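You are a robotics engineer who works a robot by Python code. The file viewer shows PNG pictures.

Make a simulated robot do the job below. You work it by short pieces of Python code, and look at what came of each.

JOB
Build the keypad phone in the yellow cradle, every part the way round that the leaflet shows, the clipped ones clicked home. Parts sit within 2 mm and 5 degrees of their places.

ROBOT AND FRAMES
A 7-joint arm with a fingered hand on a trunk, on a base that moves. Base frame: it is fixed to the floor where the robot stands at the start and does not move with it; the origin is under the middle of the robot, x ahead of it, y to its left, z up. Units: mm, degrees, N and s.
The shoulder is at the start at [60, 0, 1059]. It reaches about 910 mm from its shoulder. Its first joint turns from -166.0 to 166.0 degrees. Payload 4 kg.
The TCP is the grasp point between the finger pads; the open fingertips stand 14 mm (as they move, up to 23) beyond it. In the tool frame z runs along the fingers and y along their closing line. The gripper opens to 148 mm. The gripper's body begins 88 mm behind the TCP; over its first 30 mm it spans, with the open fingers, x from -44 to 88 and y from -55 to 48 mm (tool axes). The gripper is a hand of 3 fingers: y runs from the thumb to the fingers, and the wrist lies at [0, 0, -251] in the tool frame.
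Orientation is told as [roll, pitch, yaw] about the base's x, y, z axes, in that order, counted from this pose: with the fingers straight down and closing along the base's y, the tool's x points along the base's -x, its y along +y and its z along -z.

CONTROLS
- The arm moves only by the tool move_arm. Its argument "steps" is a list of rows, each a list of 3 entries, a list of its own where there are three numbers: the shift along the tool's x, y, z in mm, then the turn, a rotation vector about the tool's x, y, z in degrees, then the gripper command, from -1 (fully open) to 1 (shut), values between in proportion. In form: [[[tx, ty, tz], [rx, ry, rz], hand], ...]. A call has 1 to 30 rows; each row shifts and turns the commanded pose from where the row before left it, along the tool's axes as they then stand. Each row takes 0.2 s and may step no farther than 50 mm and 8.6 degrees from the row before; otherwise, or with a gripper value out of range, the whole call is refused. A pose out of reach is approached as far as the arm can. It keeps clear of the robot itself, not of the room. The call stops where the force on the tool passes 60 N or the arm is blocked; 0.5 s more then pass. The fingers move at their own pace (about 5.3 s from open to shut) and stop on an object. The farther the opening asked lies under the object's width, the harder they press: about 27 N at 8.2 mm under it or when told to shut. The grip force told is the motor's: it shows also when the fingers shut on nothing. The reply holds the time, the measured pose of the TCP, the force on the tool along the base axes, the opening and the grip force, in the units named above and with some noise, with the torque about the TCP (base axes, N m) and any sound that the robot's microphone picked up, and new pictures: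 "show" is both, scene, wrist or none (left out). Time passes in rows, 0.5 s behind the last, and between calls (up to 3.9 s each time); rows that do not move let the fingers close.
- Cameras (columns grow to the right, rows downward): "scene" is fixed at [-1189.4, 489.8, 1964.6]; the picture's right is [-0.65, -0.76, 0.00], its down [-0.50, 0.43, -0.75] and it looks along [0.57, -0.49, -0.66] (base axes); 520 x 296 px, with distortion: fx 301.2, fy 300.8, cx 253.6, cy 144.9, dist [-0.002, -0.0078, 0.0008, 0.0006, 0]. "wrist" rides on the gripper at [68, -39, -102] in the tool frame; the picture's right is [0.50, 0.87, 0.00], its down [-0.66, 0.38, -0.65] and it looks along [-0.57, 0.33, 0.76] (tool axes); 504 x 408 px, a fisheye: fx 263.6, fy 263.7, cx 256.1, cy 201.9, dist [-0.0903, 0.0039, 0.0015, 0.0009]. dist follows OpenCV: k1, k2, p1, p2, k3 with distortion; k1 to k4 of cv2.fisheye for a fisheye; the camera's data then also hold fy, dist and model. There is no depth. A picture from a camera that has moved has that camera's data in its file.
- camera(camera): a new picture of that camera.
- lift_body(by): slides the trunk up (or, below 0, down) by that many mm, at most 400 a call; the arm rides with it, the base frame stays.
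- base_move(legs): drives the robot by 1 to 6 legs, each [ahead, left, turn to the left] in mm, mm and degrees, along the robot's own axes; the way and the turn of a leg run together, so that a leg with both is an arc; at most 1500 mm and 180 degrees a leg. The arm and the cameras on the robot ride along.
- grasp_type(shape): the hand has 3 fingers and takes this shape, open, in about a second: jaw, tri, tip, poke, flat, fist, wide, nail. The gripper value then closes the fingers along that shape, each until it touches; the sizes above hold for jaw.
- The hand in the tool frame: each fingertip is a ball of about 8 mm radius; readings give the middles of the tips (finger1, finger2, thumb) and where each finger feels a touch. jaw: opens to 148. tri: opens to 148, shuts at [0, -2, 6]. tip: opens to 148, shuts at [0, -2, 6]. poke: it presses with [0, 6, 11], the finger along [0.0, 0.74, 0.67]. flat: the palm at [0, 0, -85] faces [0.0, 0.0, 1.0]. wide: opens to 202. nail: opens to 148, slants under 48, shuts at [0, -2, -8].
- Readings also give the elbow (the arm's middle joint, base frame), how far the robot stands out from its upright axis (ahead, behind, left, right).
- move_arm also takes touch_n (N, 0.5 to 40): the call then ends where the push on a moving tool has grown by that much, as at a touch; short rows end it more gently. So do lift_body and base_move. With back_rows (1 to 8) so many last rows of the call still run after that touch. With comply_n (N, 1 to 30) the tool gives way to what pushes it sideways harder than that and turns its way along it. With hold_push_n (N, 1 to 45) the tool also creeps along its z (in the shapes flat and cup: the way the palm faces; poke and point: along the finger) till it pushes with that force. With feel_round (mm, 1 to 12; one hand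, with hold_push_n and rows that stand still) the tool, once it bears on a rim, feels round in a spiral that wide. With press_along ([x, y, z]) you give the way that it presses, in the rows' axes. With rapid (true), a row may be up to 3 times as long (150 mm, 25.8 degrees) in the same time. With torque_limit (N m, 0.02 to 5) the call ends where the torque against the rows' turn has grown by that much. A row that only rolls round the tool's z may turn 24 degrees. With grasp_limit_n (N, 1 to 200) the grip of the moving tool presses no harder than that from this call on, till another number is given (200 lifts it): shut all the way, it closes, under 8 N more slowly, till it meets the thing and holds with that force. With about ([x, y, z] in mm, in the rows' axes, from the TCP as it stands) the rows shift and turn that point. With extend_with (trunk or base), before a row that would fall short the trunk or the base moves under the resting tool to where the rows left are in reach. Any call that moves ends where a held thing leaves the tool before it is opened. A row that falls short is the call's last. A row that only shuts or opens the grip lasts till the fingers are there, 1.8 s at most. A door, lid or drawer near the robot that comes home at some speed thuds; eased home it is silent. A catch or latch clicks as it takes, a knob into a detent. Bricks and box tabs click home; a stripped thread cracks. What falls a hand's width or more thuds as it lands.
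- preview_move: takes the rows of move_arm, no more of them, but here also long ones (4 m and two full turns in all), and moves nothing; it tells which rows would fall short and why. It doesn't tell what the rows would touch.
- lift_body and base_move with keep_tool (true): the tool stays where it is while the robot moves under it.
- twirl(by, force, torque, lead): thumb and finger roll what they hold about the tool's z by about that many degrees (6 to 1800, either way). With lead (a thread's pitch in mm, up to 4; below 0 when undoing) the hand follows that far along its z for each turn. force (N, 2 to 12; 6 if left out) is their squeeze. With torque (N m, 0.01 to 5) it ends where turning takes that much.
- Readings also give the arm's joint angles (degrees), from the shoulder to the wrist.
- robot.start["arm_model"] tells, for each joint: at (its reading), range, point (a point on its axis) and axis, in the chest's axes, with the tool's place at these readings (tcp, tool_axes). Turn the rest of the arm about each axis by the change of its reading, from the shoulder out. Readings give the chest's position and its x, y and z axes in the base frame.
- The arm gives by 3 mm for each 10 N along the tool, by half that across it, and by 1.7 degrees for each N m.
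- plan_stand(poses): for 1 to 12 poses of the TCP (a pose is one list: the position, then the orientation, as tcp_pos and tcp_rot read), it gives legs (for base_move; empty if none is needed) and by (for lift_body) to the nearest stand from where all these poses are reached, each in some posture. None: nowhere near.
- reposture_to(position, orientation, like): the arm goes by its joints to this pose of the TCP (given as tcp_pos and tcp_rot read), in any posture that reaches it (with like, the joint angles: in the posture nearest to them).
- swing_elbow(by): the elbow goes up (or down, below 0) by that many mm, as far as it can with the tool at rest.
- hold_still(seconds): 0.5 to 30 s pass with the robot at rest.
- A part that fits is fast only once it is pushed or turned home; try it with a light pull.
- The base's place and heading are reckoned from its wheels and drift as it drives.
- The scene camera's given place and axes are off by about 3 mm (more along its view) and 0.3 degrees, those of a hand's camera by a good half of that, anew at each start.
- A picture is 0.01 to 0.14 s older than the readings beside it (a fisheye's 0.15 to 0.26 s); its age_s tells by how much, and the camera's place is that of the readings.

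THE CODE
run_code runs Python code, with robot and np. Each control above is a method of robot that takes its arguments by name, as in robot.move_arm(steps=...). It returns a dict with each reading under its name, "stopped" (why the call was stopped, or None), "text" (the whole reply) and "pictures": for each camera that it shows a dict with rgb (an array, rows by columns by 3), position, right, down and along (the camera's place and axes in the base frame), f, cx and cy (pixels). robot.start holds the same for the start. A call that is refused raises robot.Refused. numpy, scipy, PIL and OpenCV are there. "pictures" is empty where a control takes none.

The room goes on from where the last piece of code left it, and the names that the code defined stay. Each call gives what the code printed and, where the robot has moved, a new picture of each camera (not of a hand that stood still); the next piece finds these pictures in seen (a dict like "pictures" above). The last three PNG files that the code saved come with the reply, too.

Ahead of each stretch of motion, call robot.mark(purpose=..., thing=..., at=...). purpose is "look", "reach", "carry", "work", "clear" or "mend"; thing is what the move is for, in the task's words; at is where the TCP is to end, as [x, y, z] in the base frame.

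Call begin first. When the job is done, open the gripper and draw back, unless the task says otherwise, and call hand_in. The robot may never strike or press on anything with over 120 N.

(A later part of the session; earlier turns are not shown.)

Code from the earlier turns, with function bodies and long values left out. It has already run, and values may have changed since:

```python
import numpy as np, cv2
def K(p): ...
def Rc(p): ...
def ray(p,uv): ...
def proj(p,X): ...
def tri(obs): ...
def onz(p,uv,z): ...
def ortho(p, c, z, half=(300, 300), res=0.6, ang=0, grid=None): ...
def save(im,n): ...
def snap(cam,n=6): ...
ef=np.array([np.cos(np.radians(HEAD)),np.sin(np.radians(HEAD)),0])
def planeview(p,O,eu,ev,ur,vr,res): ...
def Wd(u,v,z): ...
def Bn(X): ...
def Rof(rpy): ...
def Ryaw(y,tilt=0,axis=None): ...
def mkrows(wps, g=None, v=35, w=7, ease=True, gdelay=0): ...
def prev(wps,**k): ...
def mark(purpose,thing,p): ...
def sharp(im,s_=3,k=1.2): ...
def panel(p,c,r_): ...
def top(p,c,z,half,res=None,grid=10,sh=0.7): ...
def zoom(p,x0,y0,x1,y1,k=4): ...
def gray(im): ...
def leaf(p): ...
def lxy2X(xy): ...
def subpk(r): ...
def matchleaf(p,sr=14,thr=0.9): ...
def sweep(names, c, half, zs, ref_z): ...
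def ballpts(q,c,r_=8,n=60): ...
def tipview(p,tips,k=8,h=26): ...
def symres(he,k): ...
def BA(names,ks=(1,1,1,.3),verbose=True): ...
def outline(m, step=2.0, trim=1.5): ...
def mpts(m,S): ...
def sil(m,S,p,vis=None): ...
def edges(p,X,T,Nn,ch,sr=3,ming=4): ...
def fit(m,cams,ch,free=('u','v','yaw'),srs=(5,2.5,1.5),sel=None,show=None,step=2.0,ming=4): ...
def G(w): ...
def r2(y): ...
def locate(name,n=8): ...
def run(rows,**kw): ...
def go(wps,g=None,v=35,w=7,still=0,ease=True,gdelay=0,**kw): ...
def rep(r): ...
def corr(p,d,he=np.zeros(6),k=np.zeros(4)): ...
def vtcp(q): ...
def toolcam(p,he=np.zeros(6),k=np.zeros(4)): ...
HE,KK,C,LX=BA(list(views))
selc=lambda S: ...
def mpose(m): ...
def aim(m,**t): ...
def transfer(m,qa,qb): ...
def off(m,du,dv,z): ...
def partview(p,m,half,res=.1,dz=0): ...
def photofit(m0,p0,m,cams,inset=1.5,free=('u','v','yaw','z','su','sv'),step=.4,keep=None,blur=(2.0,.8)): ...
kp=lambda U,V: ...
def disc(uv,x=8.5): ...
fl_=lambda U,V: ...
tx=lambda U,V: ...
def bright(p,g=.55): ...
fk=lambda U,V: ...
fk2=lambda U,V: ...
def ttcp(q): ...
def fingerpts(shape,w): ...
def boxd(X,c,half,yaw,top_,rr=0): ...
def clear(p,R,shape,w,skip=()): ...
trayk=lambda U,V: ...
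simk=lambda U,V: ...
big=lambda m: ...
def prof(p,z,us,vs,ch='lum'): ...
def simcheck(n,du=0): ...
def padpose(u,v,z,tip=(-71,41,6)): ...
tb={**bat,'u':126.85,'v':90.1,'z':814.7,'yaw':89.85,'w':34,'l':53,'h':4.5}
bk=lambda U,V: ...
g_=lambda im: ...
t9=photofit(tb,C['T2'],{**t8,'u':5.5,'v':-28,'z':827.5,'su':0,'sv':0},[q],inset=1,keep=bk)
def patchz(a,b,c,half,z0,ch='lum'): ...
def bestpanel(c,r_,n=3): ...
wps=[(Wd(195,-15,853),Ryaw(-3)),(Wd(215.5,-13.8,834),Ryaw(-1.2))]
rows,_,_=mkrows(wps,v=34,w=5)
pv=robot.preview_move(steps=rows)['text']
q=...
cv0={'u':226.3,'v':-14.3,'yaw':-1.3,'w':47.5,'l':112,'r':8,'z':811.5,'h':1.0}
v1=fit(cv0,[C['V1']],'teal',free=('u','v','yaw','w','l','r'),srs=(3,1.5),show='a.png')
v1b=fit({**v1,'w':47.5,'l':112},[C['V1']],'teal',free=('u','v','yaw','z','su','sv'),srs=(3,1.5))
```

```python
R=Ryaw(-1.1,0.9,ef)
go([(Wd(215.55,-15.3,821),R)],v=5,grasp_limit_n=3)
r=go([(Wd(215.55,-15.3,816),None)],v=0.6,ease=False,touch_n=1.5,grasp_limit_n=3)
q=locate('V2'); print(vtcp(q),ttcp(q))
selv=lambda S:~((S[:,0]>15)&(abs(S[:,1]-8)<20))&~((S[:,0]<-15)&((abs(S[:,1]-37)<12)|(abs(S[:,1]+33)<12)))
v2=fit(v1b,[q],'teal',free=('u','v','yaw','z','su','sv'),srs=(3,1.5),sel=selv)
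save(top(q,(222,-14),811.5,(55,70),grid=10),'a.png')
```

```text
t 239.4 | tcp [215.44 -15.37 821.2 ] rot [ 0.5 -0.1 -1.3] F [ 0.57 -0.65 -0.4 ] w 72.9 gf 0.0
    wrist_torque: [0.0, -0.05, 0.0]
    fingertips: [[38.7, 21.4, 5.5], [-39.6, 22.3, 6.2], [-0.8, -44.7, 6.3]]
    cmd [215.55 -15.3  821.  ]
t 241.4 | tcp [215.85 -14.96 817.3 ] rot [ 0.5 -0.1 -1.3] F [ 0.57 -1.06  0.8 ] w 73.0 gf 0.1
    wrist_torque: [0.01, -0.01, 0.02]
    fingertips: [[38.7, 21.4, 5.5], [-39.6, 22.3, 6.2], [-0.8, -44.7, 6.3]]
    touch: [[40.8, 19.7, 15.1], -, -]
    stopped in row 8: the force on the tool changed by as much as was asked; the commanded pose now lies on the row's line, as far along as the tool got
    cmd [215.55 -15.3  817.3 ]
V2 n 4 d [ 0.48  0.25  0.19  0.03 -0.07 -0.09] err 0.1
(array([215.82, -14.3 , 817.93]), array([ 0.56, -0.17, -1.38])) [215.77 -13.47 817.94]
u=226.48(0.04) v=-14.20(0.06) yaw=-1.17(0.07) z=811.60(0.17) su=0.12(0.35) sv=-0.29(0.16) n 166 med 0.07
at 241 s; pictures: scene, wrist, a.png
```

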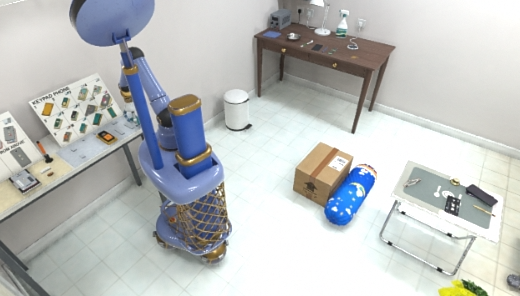

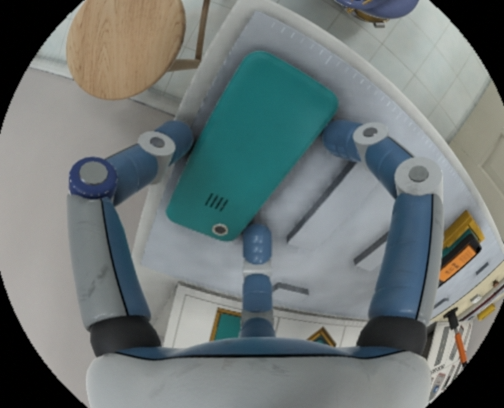

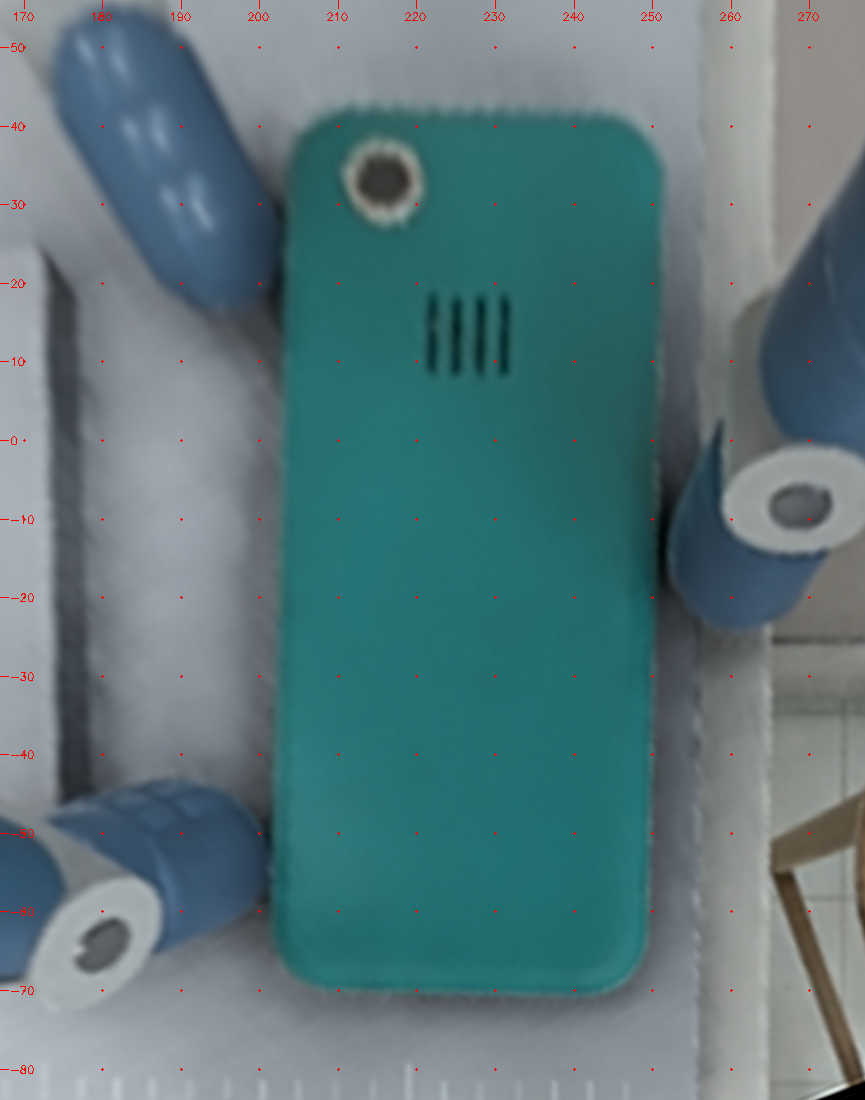

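```python
run([[[0,0,.4],[0,0,0],G(52)]]*3+[[[0,0,0],[0,0,0],G(52)]]*2,grasp_limit_n=3)
q=locate('V3'); print(vtcp(q),ttcp(q))
v3=fit(v2,[q],'teal',free=('u','v','yaw','z','su','sv'),srs=(3,1.5),sel=selv,show='a.png')
```

```text
t 243.0 | tcp [215.89 -14.35 818.7 ] rot [ 0.5 -0.1 -1.3] F [ 0.54 -0.33  1.9 ] w 61.2 gf 3.5
    mean force: [-0.13, 0.27, 1.13]
    wrist_torque: [0.01, 0.02, 0.03]
    fingertips: [[32.0, 20.0, 4.7], [-31.6, 18.4, 5.4], [0.3, -38.7, 4.9]]
    touch: [[32.6, 14.0, 7.8], [-33.2, 14.5, 7.5], [0.3, -32.8, 5.5]]
    cmd [215.53 -15.3  816.1 ]
V3 n 4 d [ 0.04  0.03 -0.3  -0.03  0.04 -0.03] err 0.05
(array([215.47, -14.44, 817.55]), array([ 0.53, -0.13, -1.32])) [215.42 -13.61 817.55]
u=223.98(0.06) v=-13.68(0.10) yaw=-0.70(0.09) z=808.74(0.44) su=-0.14(0.36) sv=2.60(0.39) n 120 med 0.09
at 243 s; pictures: scene, wrist, a.png
```

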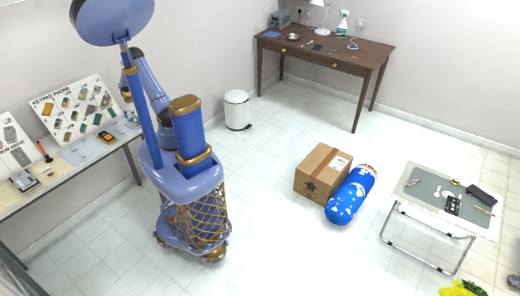

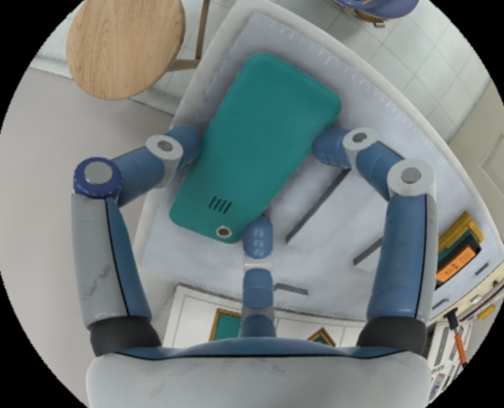

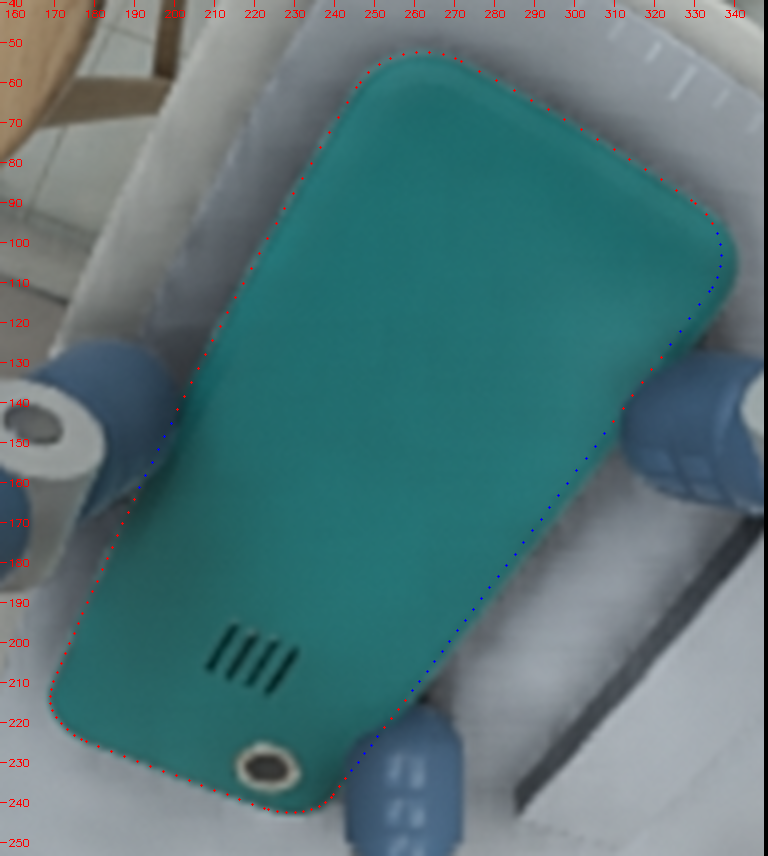

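```python
FR=('u','v','yaw','z','su','sv')
v3=fit({**v2,'u':224.3},[C['V3']],'teal',free=FR,srs=(5,2.5,1.5),sel=selv)
mark('carry','back cover',Wd(-3,-6.5,836))
go([(Wd(215.55,-15.3,823),None)],v=2.5,still=2,grasp_limit_n=3)
q=locate('V4'); print(vtcp(q),ttcp(q))
v4=fit(transfer(v3,C['V3'],q),[q],'teal',free=FR,srs=(8,5,2.5,1.5),sel=selv,show='a.png')
```

```text
u=224.18(0.05) v=-14.28(0.06) yaw=-0.52(0.08) z=811.97(0.19) su=-0.15(0.36) sv=-0.21(0.18) n 149 med 0.09
t 244.2 | tcp [215.09 -14.68 824.3 ] rot [ 0.5 -0.1 -1.3] F [-0.2   0.46 -0.9 ] w 61.5 gf 3.0
    mean force: [0.23, 0.42, -0.46]
    wrist_torque: [-0.02, 0.04, -0.02]
    fingertips: [[32.9, 18.9, 5.5], [-32.1, 20.3, 5.6], [-0.1, -40.3, 5.8]]
    touch: [[32.5, 13.1, 5.6], [-32.2, 13.0, 6.0], [-0.4, -35.3, 6.1]]
    cmd [215.55 -15.3  823.  ]
V4 n 5 d [ 0.18  0.13 -0.17  0.03  0.01 -0.08] err 0.11
(array([215.52, -14.61, 823.69]), array([ 0.54, -0.17, -1.33])) [215.47 -13.79 823.69]
held {'u': 224.23, 'v': -14.45, 'z': 818.11, 'yaw': -0.54, 'su': -0.15, 'sv': -0.18}
u=225.91(0.05) v=-14.63(0.06) yaw=-0.53(0.07) z=817.29(0.17) su=-0.45(0.36) sv=-0.06(0.17) n 155 med 0.06
at 244 s; pictures: scene, wrist, a.png
```

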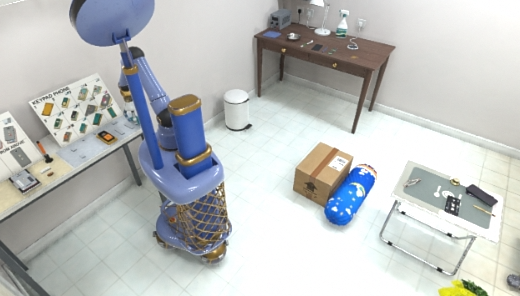

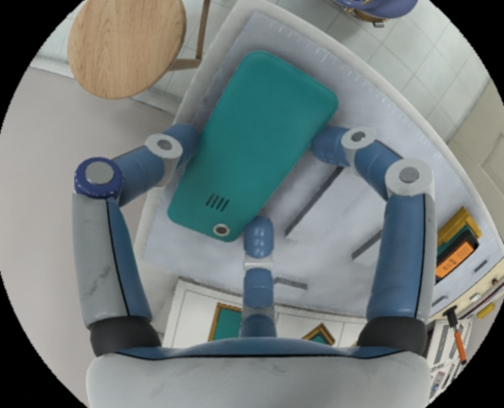

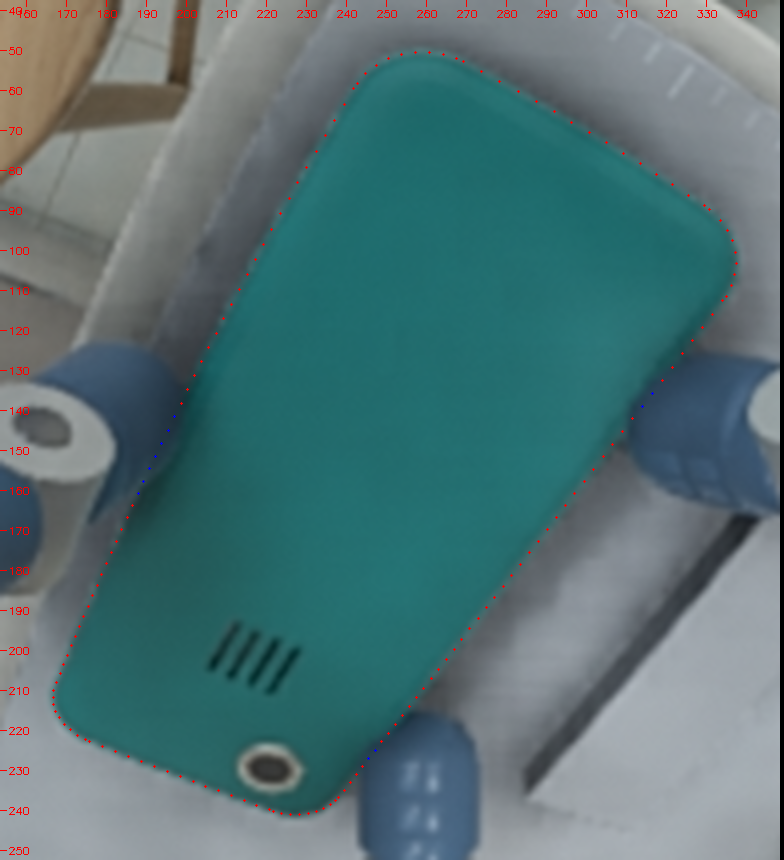

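```python
p,R=aim(v4,u=5.9,v=-7.4,z=840,yaw=-0.6,su=0,sv=0); print(Bn(p))
go([(Wd(213,-15.2,836),None),(Wd(185,-14,850),R),(Wd(15,-8.5,853),None),(p,None)],v=24,w=4,still=2,grasp_limit_n=3)
q=locate('V5'); print(vtcp(q),ttcp(q),Bn(q['position']))
v5=fit(transfer(v4,C['V4'],q),[q],'teal',free=FR,srs=(3,1.5),sel=selv,show='a.png')
save(g_(top(q,(5,-8),828,(42,72),grid=5)),'b.png')
```

```text
[ -4.5   -8.06 845.63]
t 246.9 | tcp [ -4.82  -6.05 844.8 ] rot [ 0.4 -0.1 -1.3] F [0.46 0.2  0.1 ] w 61.5 gf 2.5
    mean force: [0.05, 0.15, -0.1]
    wrist_torque: [0.03, 0.01, -0.02]
    fingertips: [[32.9, 18.9, 5.5], [-32.1, 20.3, 5.6], [-0.1, -40.3, 5.8]]
    touch: [[33.5, 13.1, 5.2], [-31.8, 13.4, 6.0], [0.1, -35.7, 5.9]]
    cmd [ -4.5   -8.06 845.63]
V5 n 35 d [ 0.31  0.61 -0.31  0.05  0.07 -0.01] err 0.09
(array([ -5.08,  -7.02, 845.21]), array([ 0.48, -0.06, -1.36])) [ -5.14  -6.19 845.21] [ 32.94 -73.56 947.89]
held {'u': 5.3, 'v': -7.05, 'z': 838.82, 'yaw': -0.56, 'su': -0.4, 'sv': -0.16}
u=5.64(0.08) v=-7.28(0.06) yaw=-0.64(0.11) z=839.13(0.21) su=-0.74(0.42) sv=-0.18(0.20) n 157 med 0.14
at 247 s; pictures: scene, wrist, a.png, b.png
```

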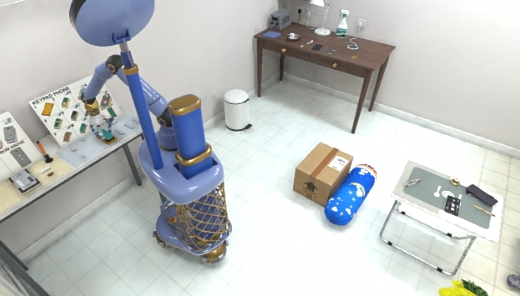

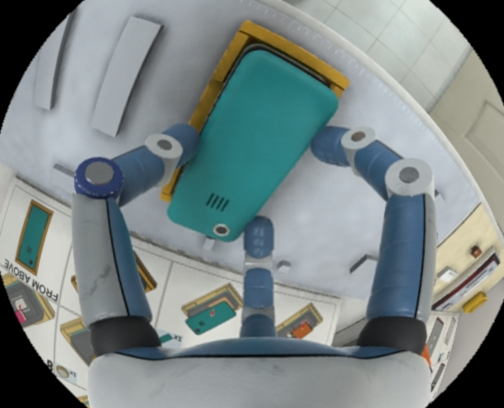

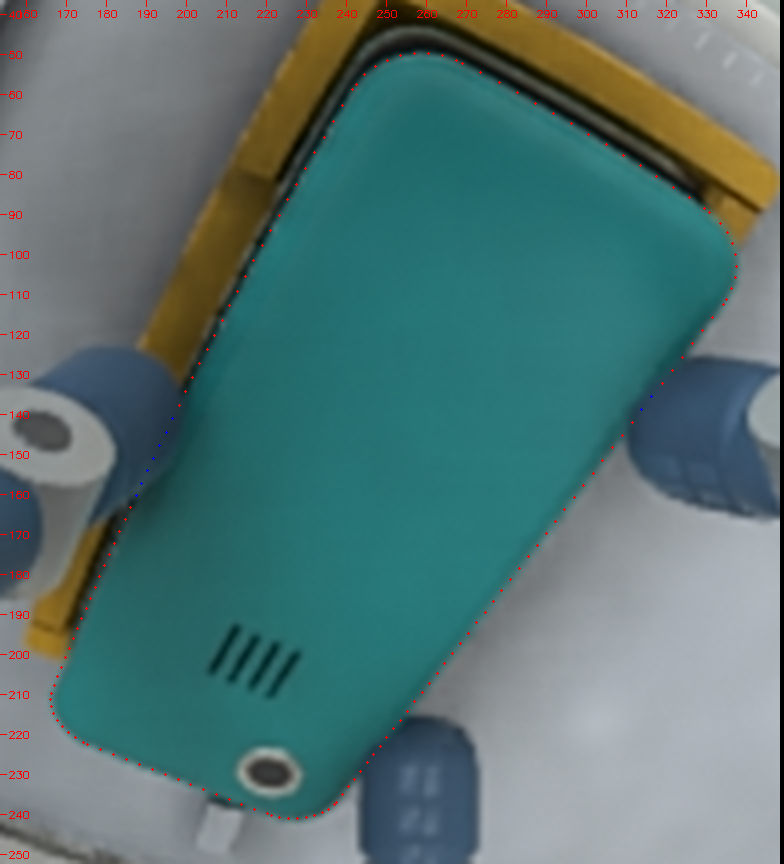

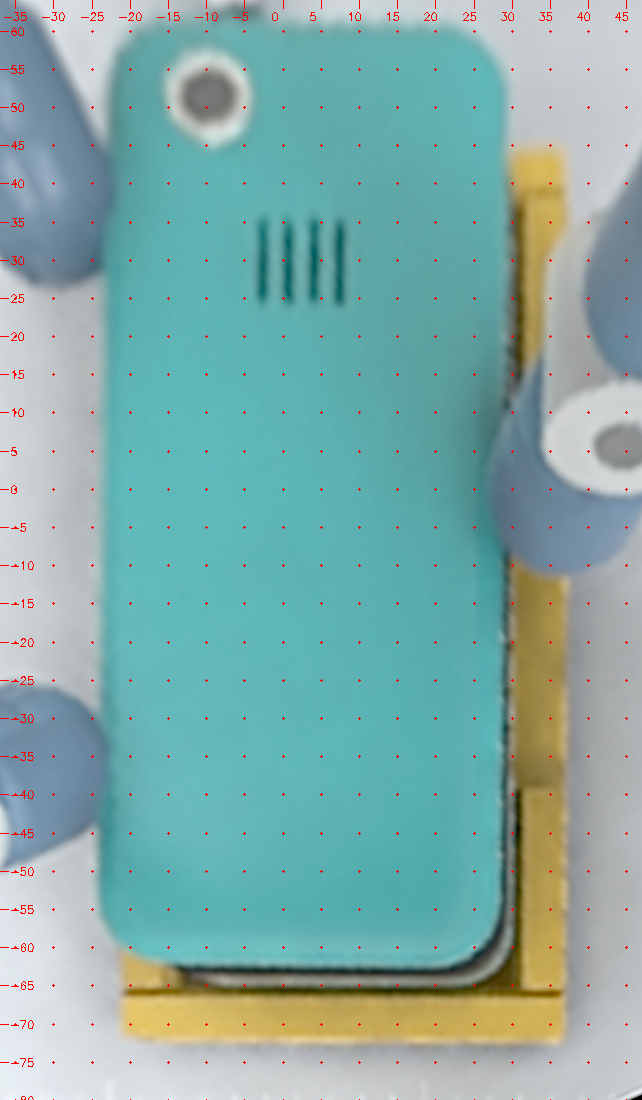

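```python
save(g_(np.vstack([top(C[n],(5,-60),816.4,(36,15),res=.06,grid=2) for n in('T13','V5')])),'a.png')
save(g_(np.vstack([top(C['T13'],(6,40),828,(30,12),res=.05,grid=2),top(C['T13'],(6,-56),828,(30,12),res=.05,grid=2)])),'b.png')
for k,a in {'cradle nr':((33,-68),(5,5),816.4),'cradle r':((35,-36),(3.5,5),816.4),'cradle fr':((35,53),(4,5),816.4)}.items(): print(k,patchz('T13','V5',*a))
rim={'u':5.9,'v':-7.4,'yaw':-.6,'w':47.5,'l':112,'r':8.3,'z':828,'h':0}
for n in('T13','T10','T12'):
    fit(rim,[C[n]],'lum',free=('u','v','yaw'),srs=(2.5,1.5),sel=lambda S:((S[:,0]<-10)&(S[:,1]>-50))|((S[:,1]>50)&(S[:,0]>14)),show='c.png' if n=='T13' else None)
```

```text
cradle nr z 819.64 resid [-0.29  0.16] rms 0.36 k [-0.09 -0.16]
cradle r z 820.77 resid [-0.04  0.03] rms 0.50 k [-0.09 -0.13]
cradle fr z 822.03 resid [ 0.26 -0.44] rms 0.47 k [-0.09 -0.06]
u=5.90(25.00) v=-7.40(25.00) yaw=-0.60(25.00) n 3 med 0.00
Traceback (most recent call last):
  File "code141", line 6, in <module>
    fit(rim,[C[n]],'lum',free=('u','v','yaw'),srs=(2.5,1.5),sel=lambda S:((S[:,0]<-10)&(S[:,1]>-50))|((S[:,1]>50)&(S[:,0]>14)),show='c.png' if n=='T13' else None)
    ~~~^^^^^^^^^^^^^^^^^^^^^^^^^^^^^^^^^^^^^^^^^^^^^^^^^^^^^^^^^^^^^^^^^^^^^^^^^^^^^^^^^^^^^^^^^^^^^^^^^^^^^^^^^^^^^^^^^^^^^^^^^^^^^^^^^^^^^^^^^^^^^^^^^^^^^^^^^^^
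  File "code16", line 99, in fit
    uv=proj(p,sil(m,S,p)[0]); x0,y0=np.clip(uv.min(0)-12,0,[480,380]).astype(int); x1,y1=np.clip(uv.max(0)+12,20,[504,408]).astype(int)
                                            ~~~~~~^^^
ValueError: zero-size array to reduction operation minimum which has no identity
at 247 s; pictures: a.png, b.png
```

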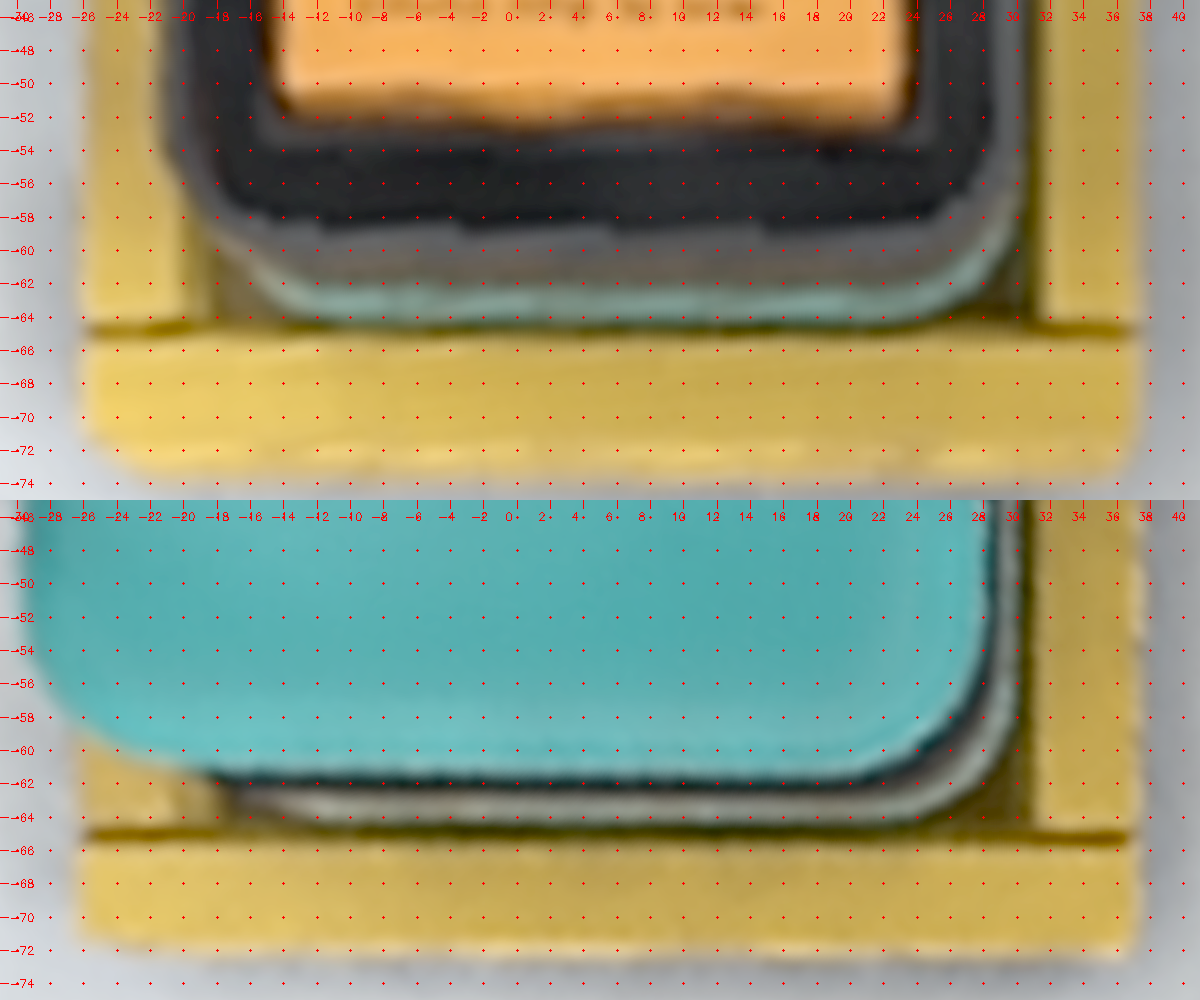

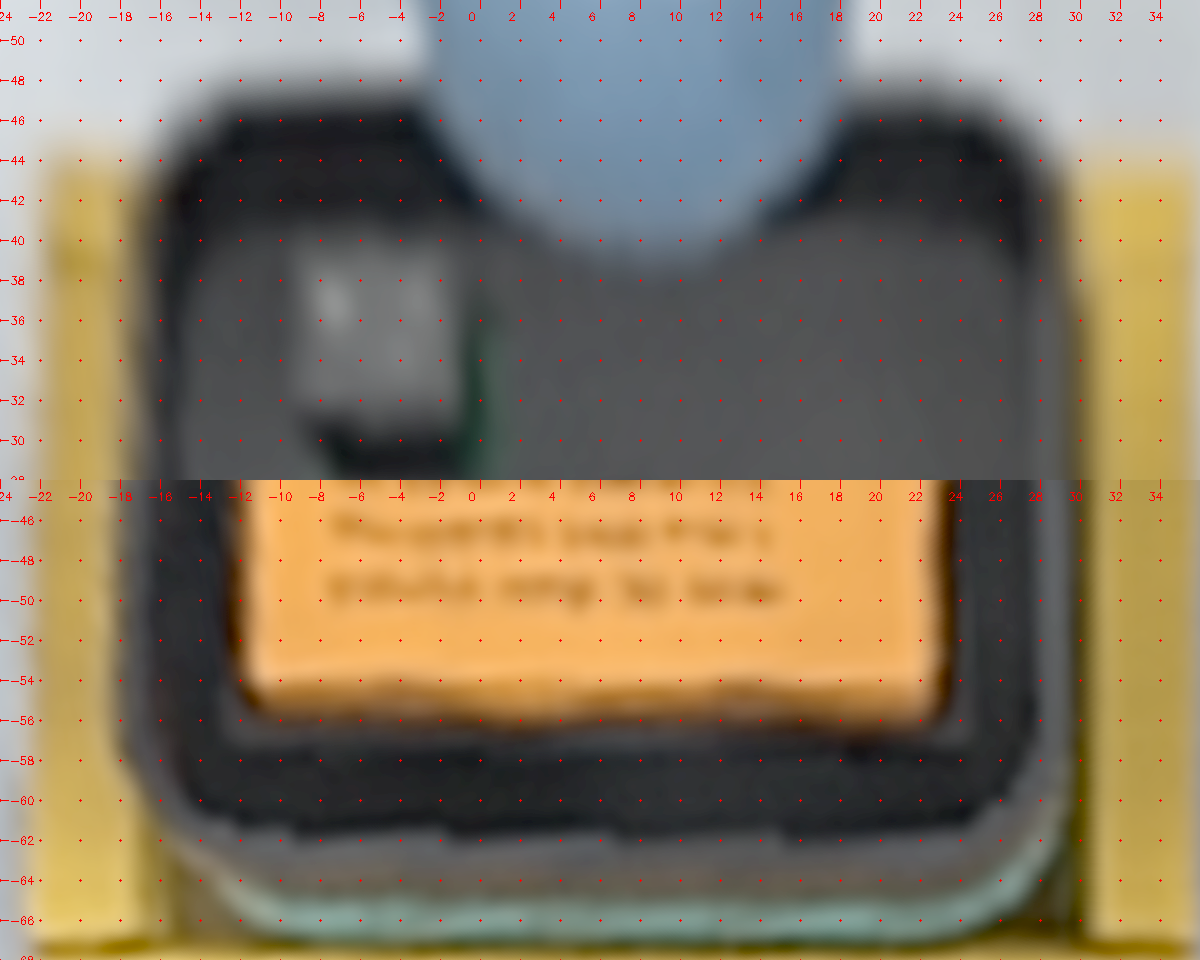

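```python
mark('carry','back cover',Wd(-4.5,-8.3,836))
go([(Wd(-4.5,-8.3,839.5),None)],v=3,still=2,grasp_limit_n=3)
q=locate('V6'); print(vtcp(q),ttcp(q),Bn(q['position']))
v6=fit(transfer(v4,C['V4'],q),[q],'teal',free=FR,srs=(3,1.5),sel=selv)
save(g_(np.vstack([top(q,(5,-60),816.4,(36,15),res=.06,grid=2),top(q,(5,-60),v6['z']-.7,(36,15),res=.06,grid=2)])),'a.png')
```

```text
t 248.2 | tcp [ -4.95  -7.05 839.8 ] rot [ 0.5 -0.1 -1.3] F [ 0.22 -0.36 -0.2 ] w 61.5 gf 2.5
    mean force: [0.23, 0.13, -0.11]
    wrist_torque: [0.01, 0.04, -0.04]
    fingertips: [[32.9, 18.9, 5.5], [-32.1, 20.3, 5.6], [-0.1, -40.3, 5.8]]
    touch: [[33.3, 13.1, 5.9], [-31.9, 13.1, 6.2], [0.1, -34.8, 6.6]]
    cmd [ -4.5  -8.3 839.5]
V6 n 35 d [ 0.17  0.29  0.06  0.01 -0.    0.03] err 0.12
(array([ -5.11,  -7.58, 839.92]), array([ 0.57, -0.13, -1.39])) [ -5.16  -6.75 839.93] [ 33.04 -74.26 942.47]
held {'u': 5.27, 'v': -7.61, 'z': 833.52, 'yaw': -0.59, 'su': -0.49, 'sv': -0.1}
u=5.56(0.09) v=-7.72(0.07) yaw=-0.64(0.12) z=833.81(0.23) su=-0.78(0.42) sv=-0.22(0.21) n 157 med 0.17
at 248 s; pictures: scene, wrist, a.png
```

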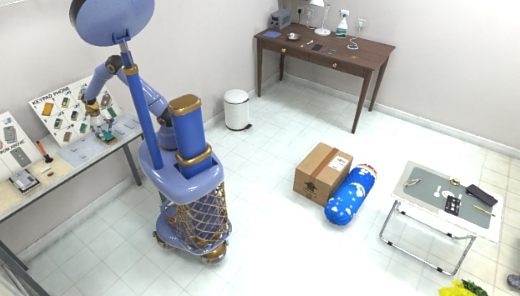

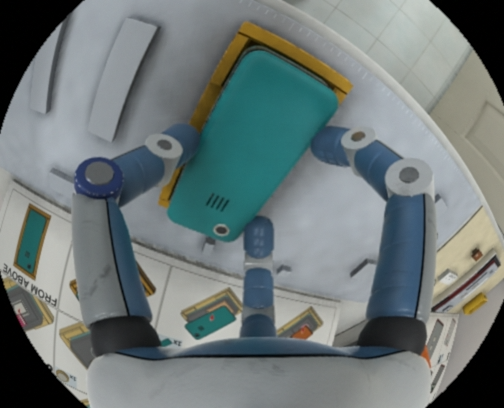

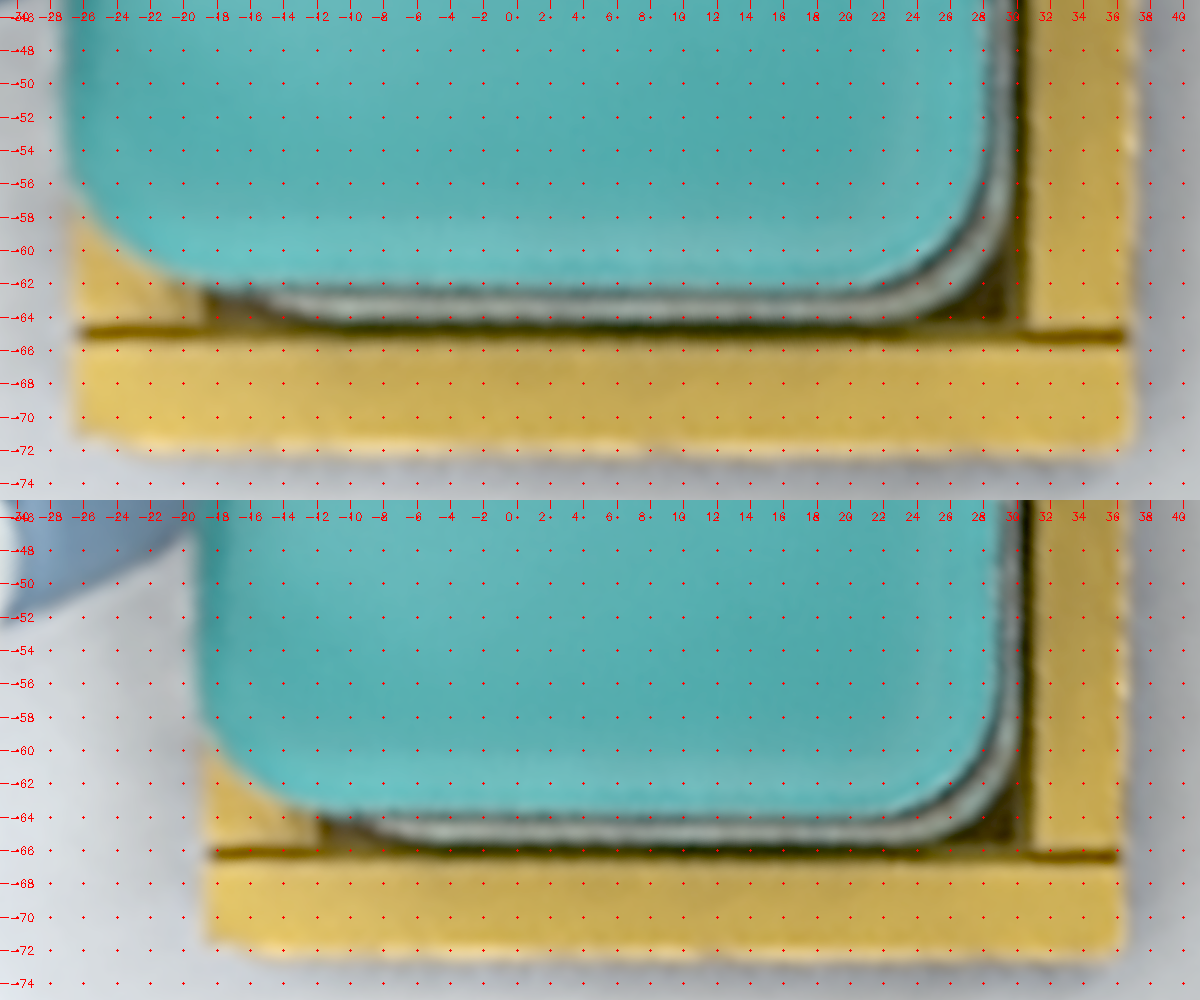

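```python
r=go([(Wd(-4.5,-8.1,833),None)],v=0.5,ease=False,touch_n=1.3,grasp_limit_n=3)
q=locate('V7'); print(vtcp(q),ttcp(q),Bn(q['position']))
v7=fit(transfer(v4,C['V4'],q),[q],'teal',free=FR,srs=(3,1.5),sel=selv)
save(g_(np.vstack([top(q,(5,-60),816.4,(36,15),res=.06,grid=2),top(q,(5,-60),v7['z']-.7,(36,15),res=.06,grid=2)])),'a.png')
```

```text
t 250.4 | tcp [ -5.34  -7.37 837.2 ] rot [ 0.4 -0.1 -1.3] F [-0.12 -0.07  0.8 ] w 61.5 gf 3.2
    wrist_torque: [-0.08, -0.01, 0.02]
    fingertips: [[32.9, 18.9, 5.5], [-32.1, 20.3, 5.6], [-0.1, -40.3, 5.8]]
    touch: [[33.4, 11.4, 6.6], [-31.3, 13.1, 5.7], [-0.5, -34.1, 6.9]]
    stopped in row 8: the force on the tool changed by as much as was asked; the commanded pose now lies on the row's line, as far along as the tool got
    cmd [ -4.5   -8.23 837.17]
V7 n 33 d [ 0.02  0.58 -0.27 -0.02  0.07  0.04] err 0.1
(array([ -5.4 ,  -8.03, 837.2 ]), array([ 0.54, -0.14, -1.29])) [ -5.45  -7.2  837.2 ] [ 32.8  -74.67 939.75]
held {'u': 4.99, 'v': -8.04, 'z': 830.8, 'yaw': -0.49, 'su': -0.45, 'sv': -0.08}
u=5.56(0.07) v=-8.05(0.07) yaw=-0.53(0.10) z=831.29(0.24) su=-0.57(0.42) sv=-0.42(0.22) n 156 med 0.20
at 250 s; pictures: scene, wrist, a.png
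```

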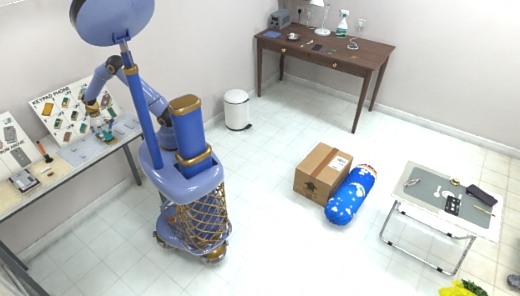

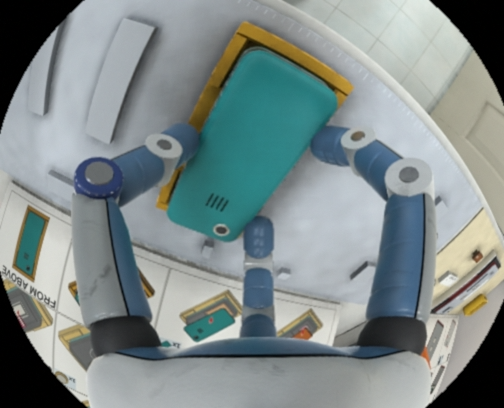

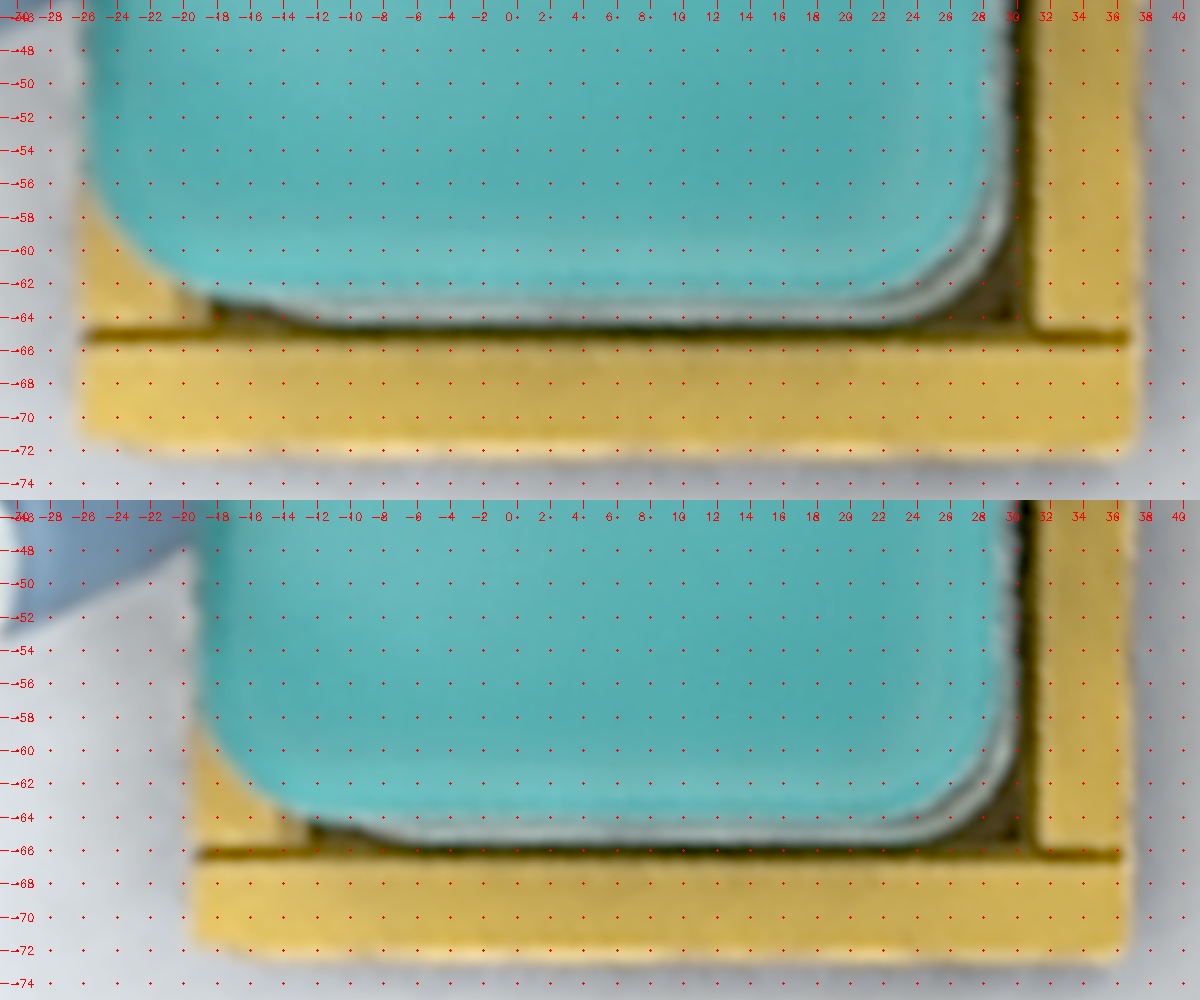

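```python
r=go([(Wd(-4.3,-7.3,836.8),None),(Wd(-4.3,-7.3,835.0),None)],v=0.8,ease=False,still=2,grasp_limit_n=3)
q=locate('V8'); print(vtcp(q),ttcp(q),Bn(q['position']))
v8=fit(transfer(v4,C['V4'],q),[q],'teal',free=FR,srs=(3,1.5),sel=selv)
save(g_(np.vstack([top(q,(5,-60),816.4,(36,15),res=.06,grid=2),top(q,(5,-60),v8['z']-.7,(36,15),res=.06,grid=2)])),'a.png')
```

```text
t 251.6 | tcp [ -4.76  -7.1  837.3 ] rot [ 0.4 -0.2 -1.3] F [ 1.22 -0.49  3.5 ] w 61.5 gf 3.0
    mean force: [-0.39, -0.2, 2.79]
    wrist_torque: [-0.03, -0.02, -0.01]
    fingertips: [[32.9, 18.9, 5.5], [-32.1, 20.3, 5.6], [-0.1, -40.3, 5.8]]
    touch: [[32.9, 12.5, 6.5], [-31.8, 12.7, 5.7], [0.5, -34.8, 7.9]]
    cmd [ -4.3  -7.3 835. ]
V8 n 31 d [ 0.07  0.25 -0.04  0.05  0.04  0.02] err 0.1
(array([ -5.09,  -7.33, 836.43]), array([ 0.54, -0.15, -1.37])) [ -5.14  -6.51 836.44] [ 33.02 -74.05 938.97]
held {'u': 5.3, 'v': -7.36, 'z': 830.03, 'yaw': -0.58, 'su': -0.46, 'sv': -0.07}
u=5.69(0.08) v=-7.53(0.07) yaw=-0.54(0.13) z=831.01(0.24) su=-0.37(0.42) sv=-0.36(0.22) n 158 med 0.19
at 252 s; pictures: scene, wrist, a.png
```

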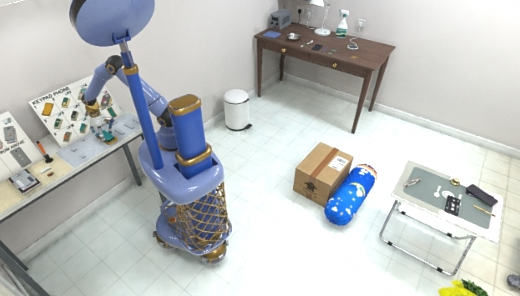

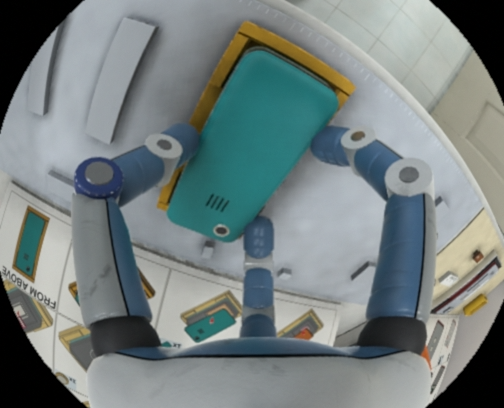

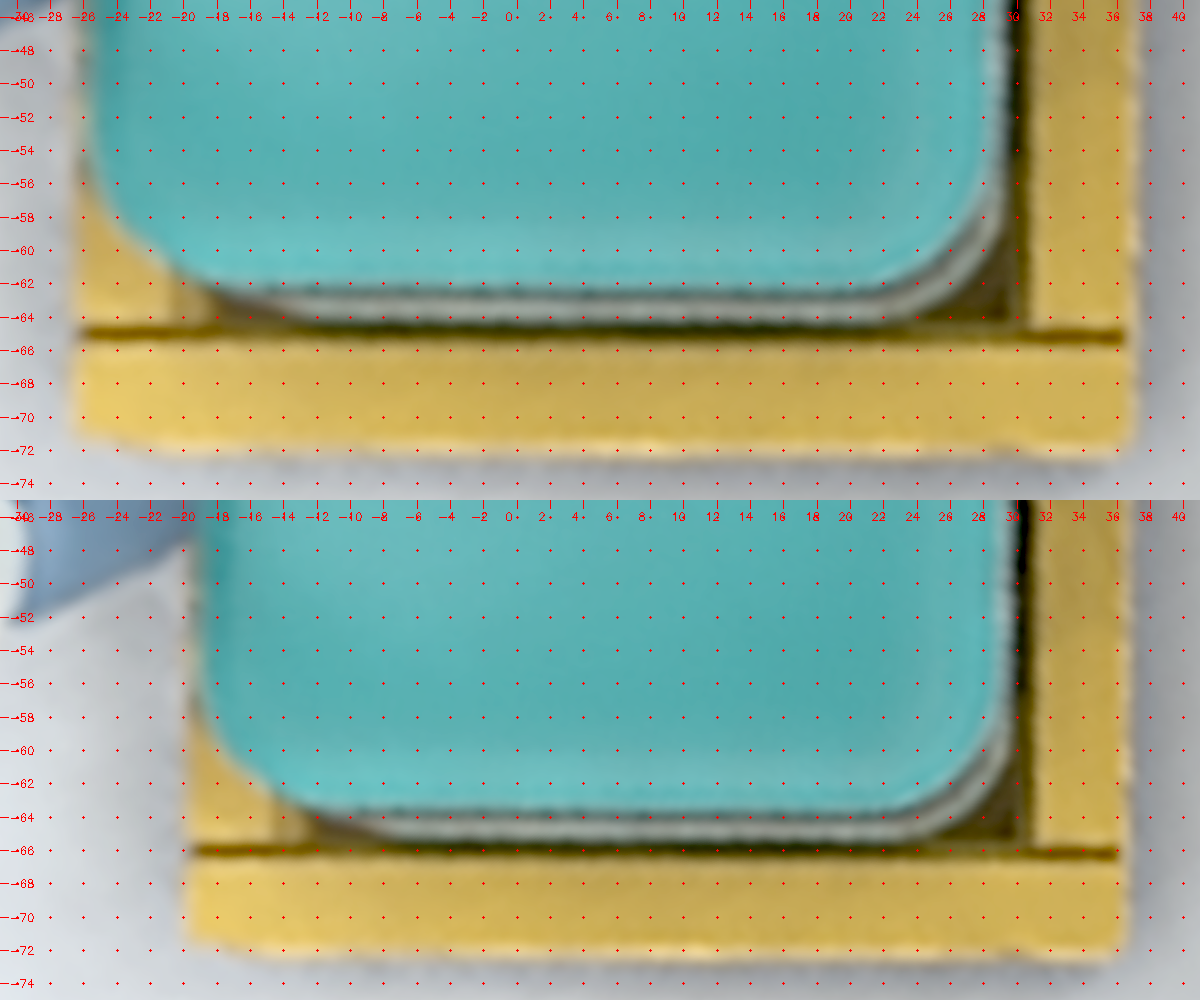

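```python
mark('clear','back cover',Wd(-4.3,-7.3,853))
run([[[0,0,-.7],[0,0,0],G(74)]]*2+[[[0,0,0],[0,0,0],G(74)]],grasp_limit_n=3)
go([(Wd(-4.3,-7.3,854),None)],v=8,still=2,grasp_limit_n=3)
q=locate('V9'); print(vtcp(q),ttcp(q),Bn(q['position']))
v9=fit(v8,[q],'teal',free=FR,srs=(4,2.5,1.5),show='b.png')
save(g_(np.vstack([top(q,(5,-60),816.4,(36,15),res=.06,grid=2),top(q,(5,-60),v9['z']-.7,(36,15),res=.06,grid=2)])),'a.png')
```

```text
t 253.2 | tcp [ -4.83  -6.97 837.  ] rot [ 0.5 -0.1 -1.3] F [-0.17 -0.27  0.1 ] w 74.3 gf 0.0
    wrist_torque: [-0.01, -0.02, 0.01]
    fingertips: [[39.1, 22.4, 6.1], [-39.5, 22.2, 6.3], [0.2, -44.6, 5.5]]
    cmd [ -4.29  -7.3  836.4 ]
t 254.5 | tcp [ -5.3   -6.76 853.3 ] rot [ 0.5 -0.2 -1.3] F [ 0.37 -0.6   0.2 ] w 74.3 gf 0.0
    mean force: [0.01, 0.21, 0.27]
    wrist_torque: [0.03, -0.01, 0.0]
    fingertips: [[39.1, 22.4, 6.1], [-39.5, 22.2, 6.3], [0.2, -44.6, 5.5]]
    cmd [ -4.3  -7.3 854. ]
V9 n 39 d [-0.24  0.4   0.25  0.14 -0.01 -0.04] err 0.09
(array([ -5.53,  -6.93, 854.05]), array([ 0.63, -0.08, -1.31])) [ -5.58  -6.1  854.05] [ 32.82 -73.47 956.61]
u=6.12(0.06) v=-7.74(0.07) yaw=-0.27(0.11) z=831.59(0.23) su=-0.04(0.43) sv=-0.74(0.22) n 166 med 0.12
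at 255 s; pictures: scene, wrist, b.png, a.png
```

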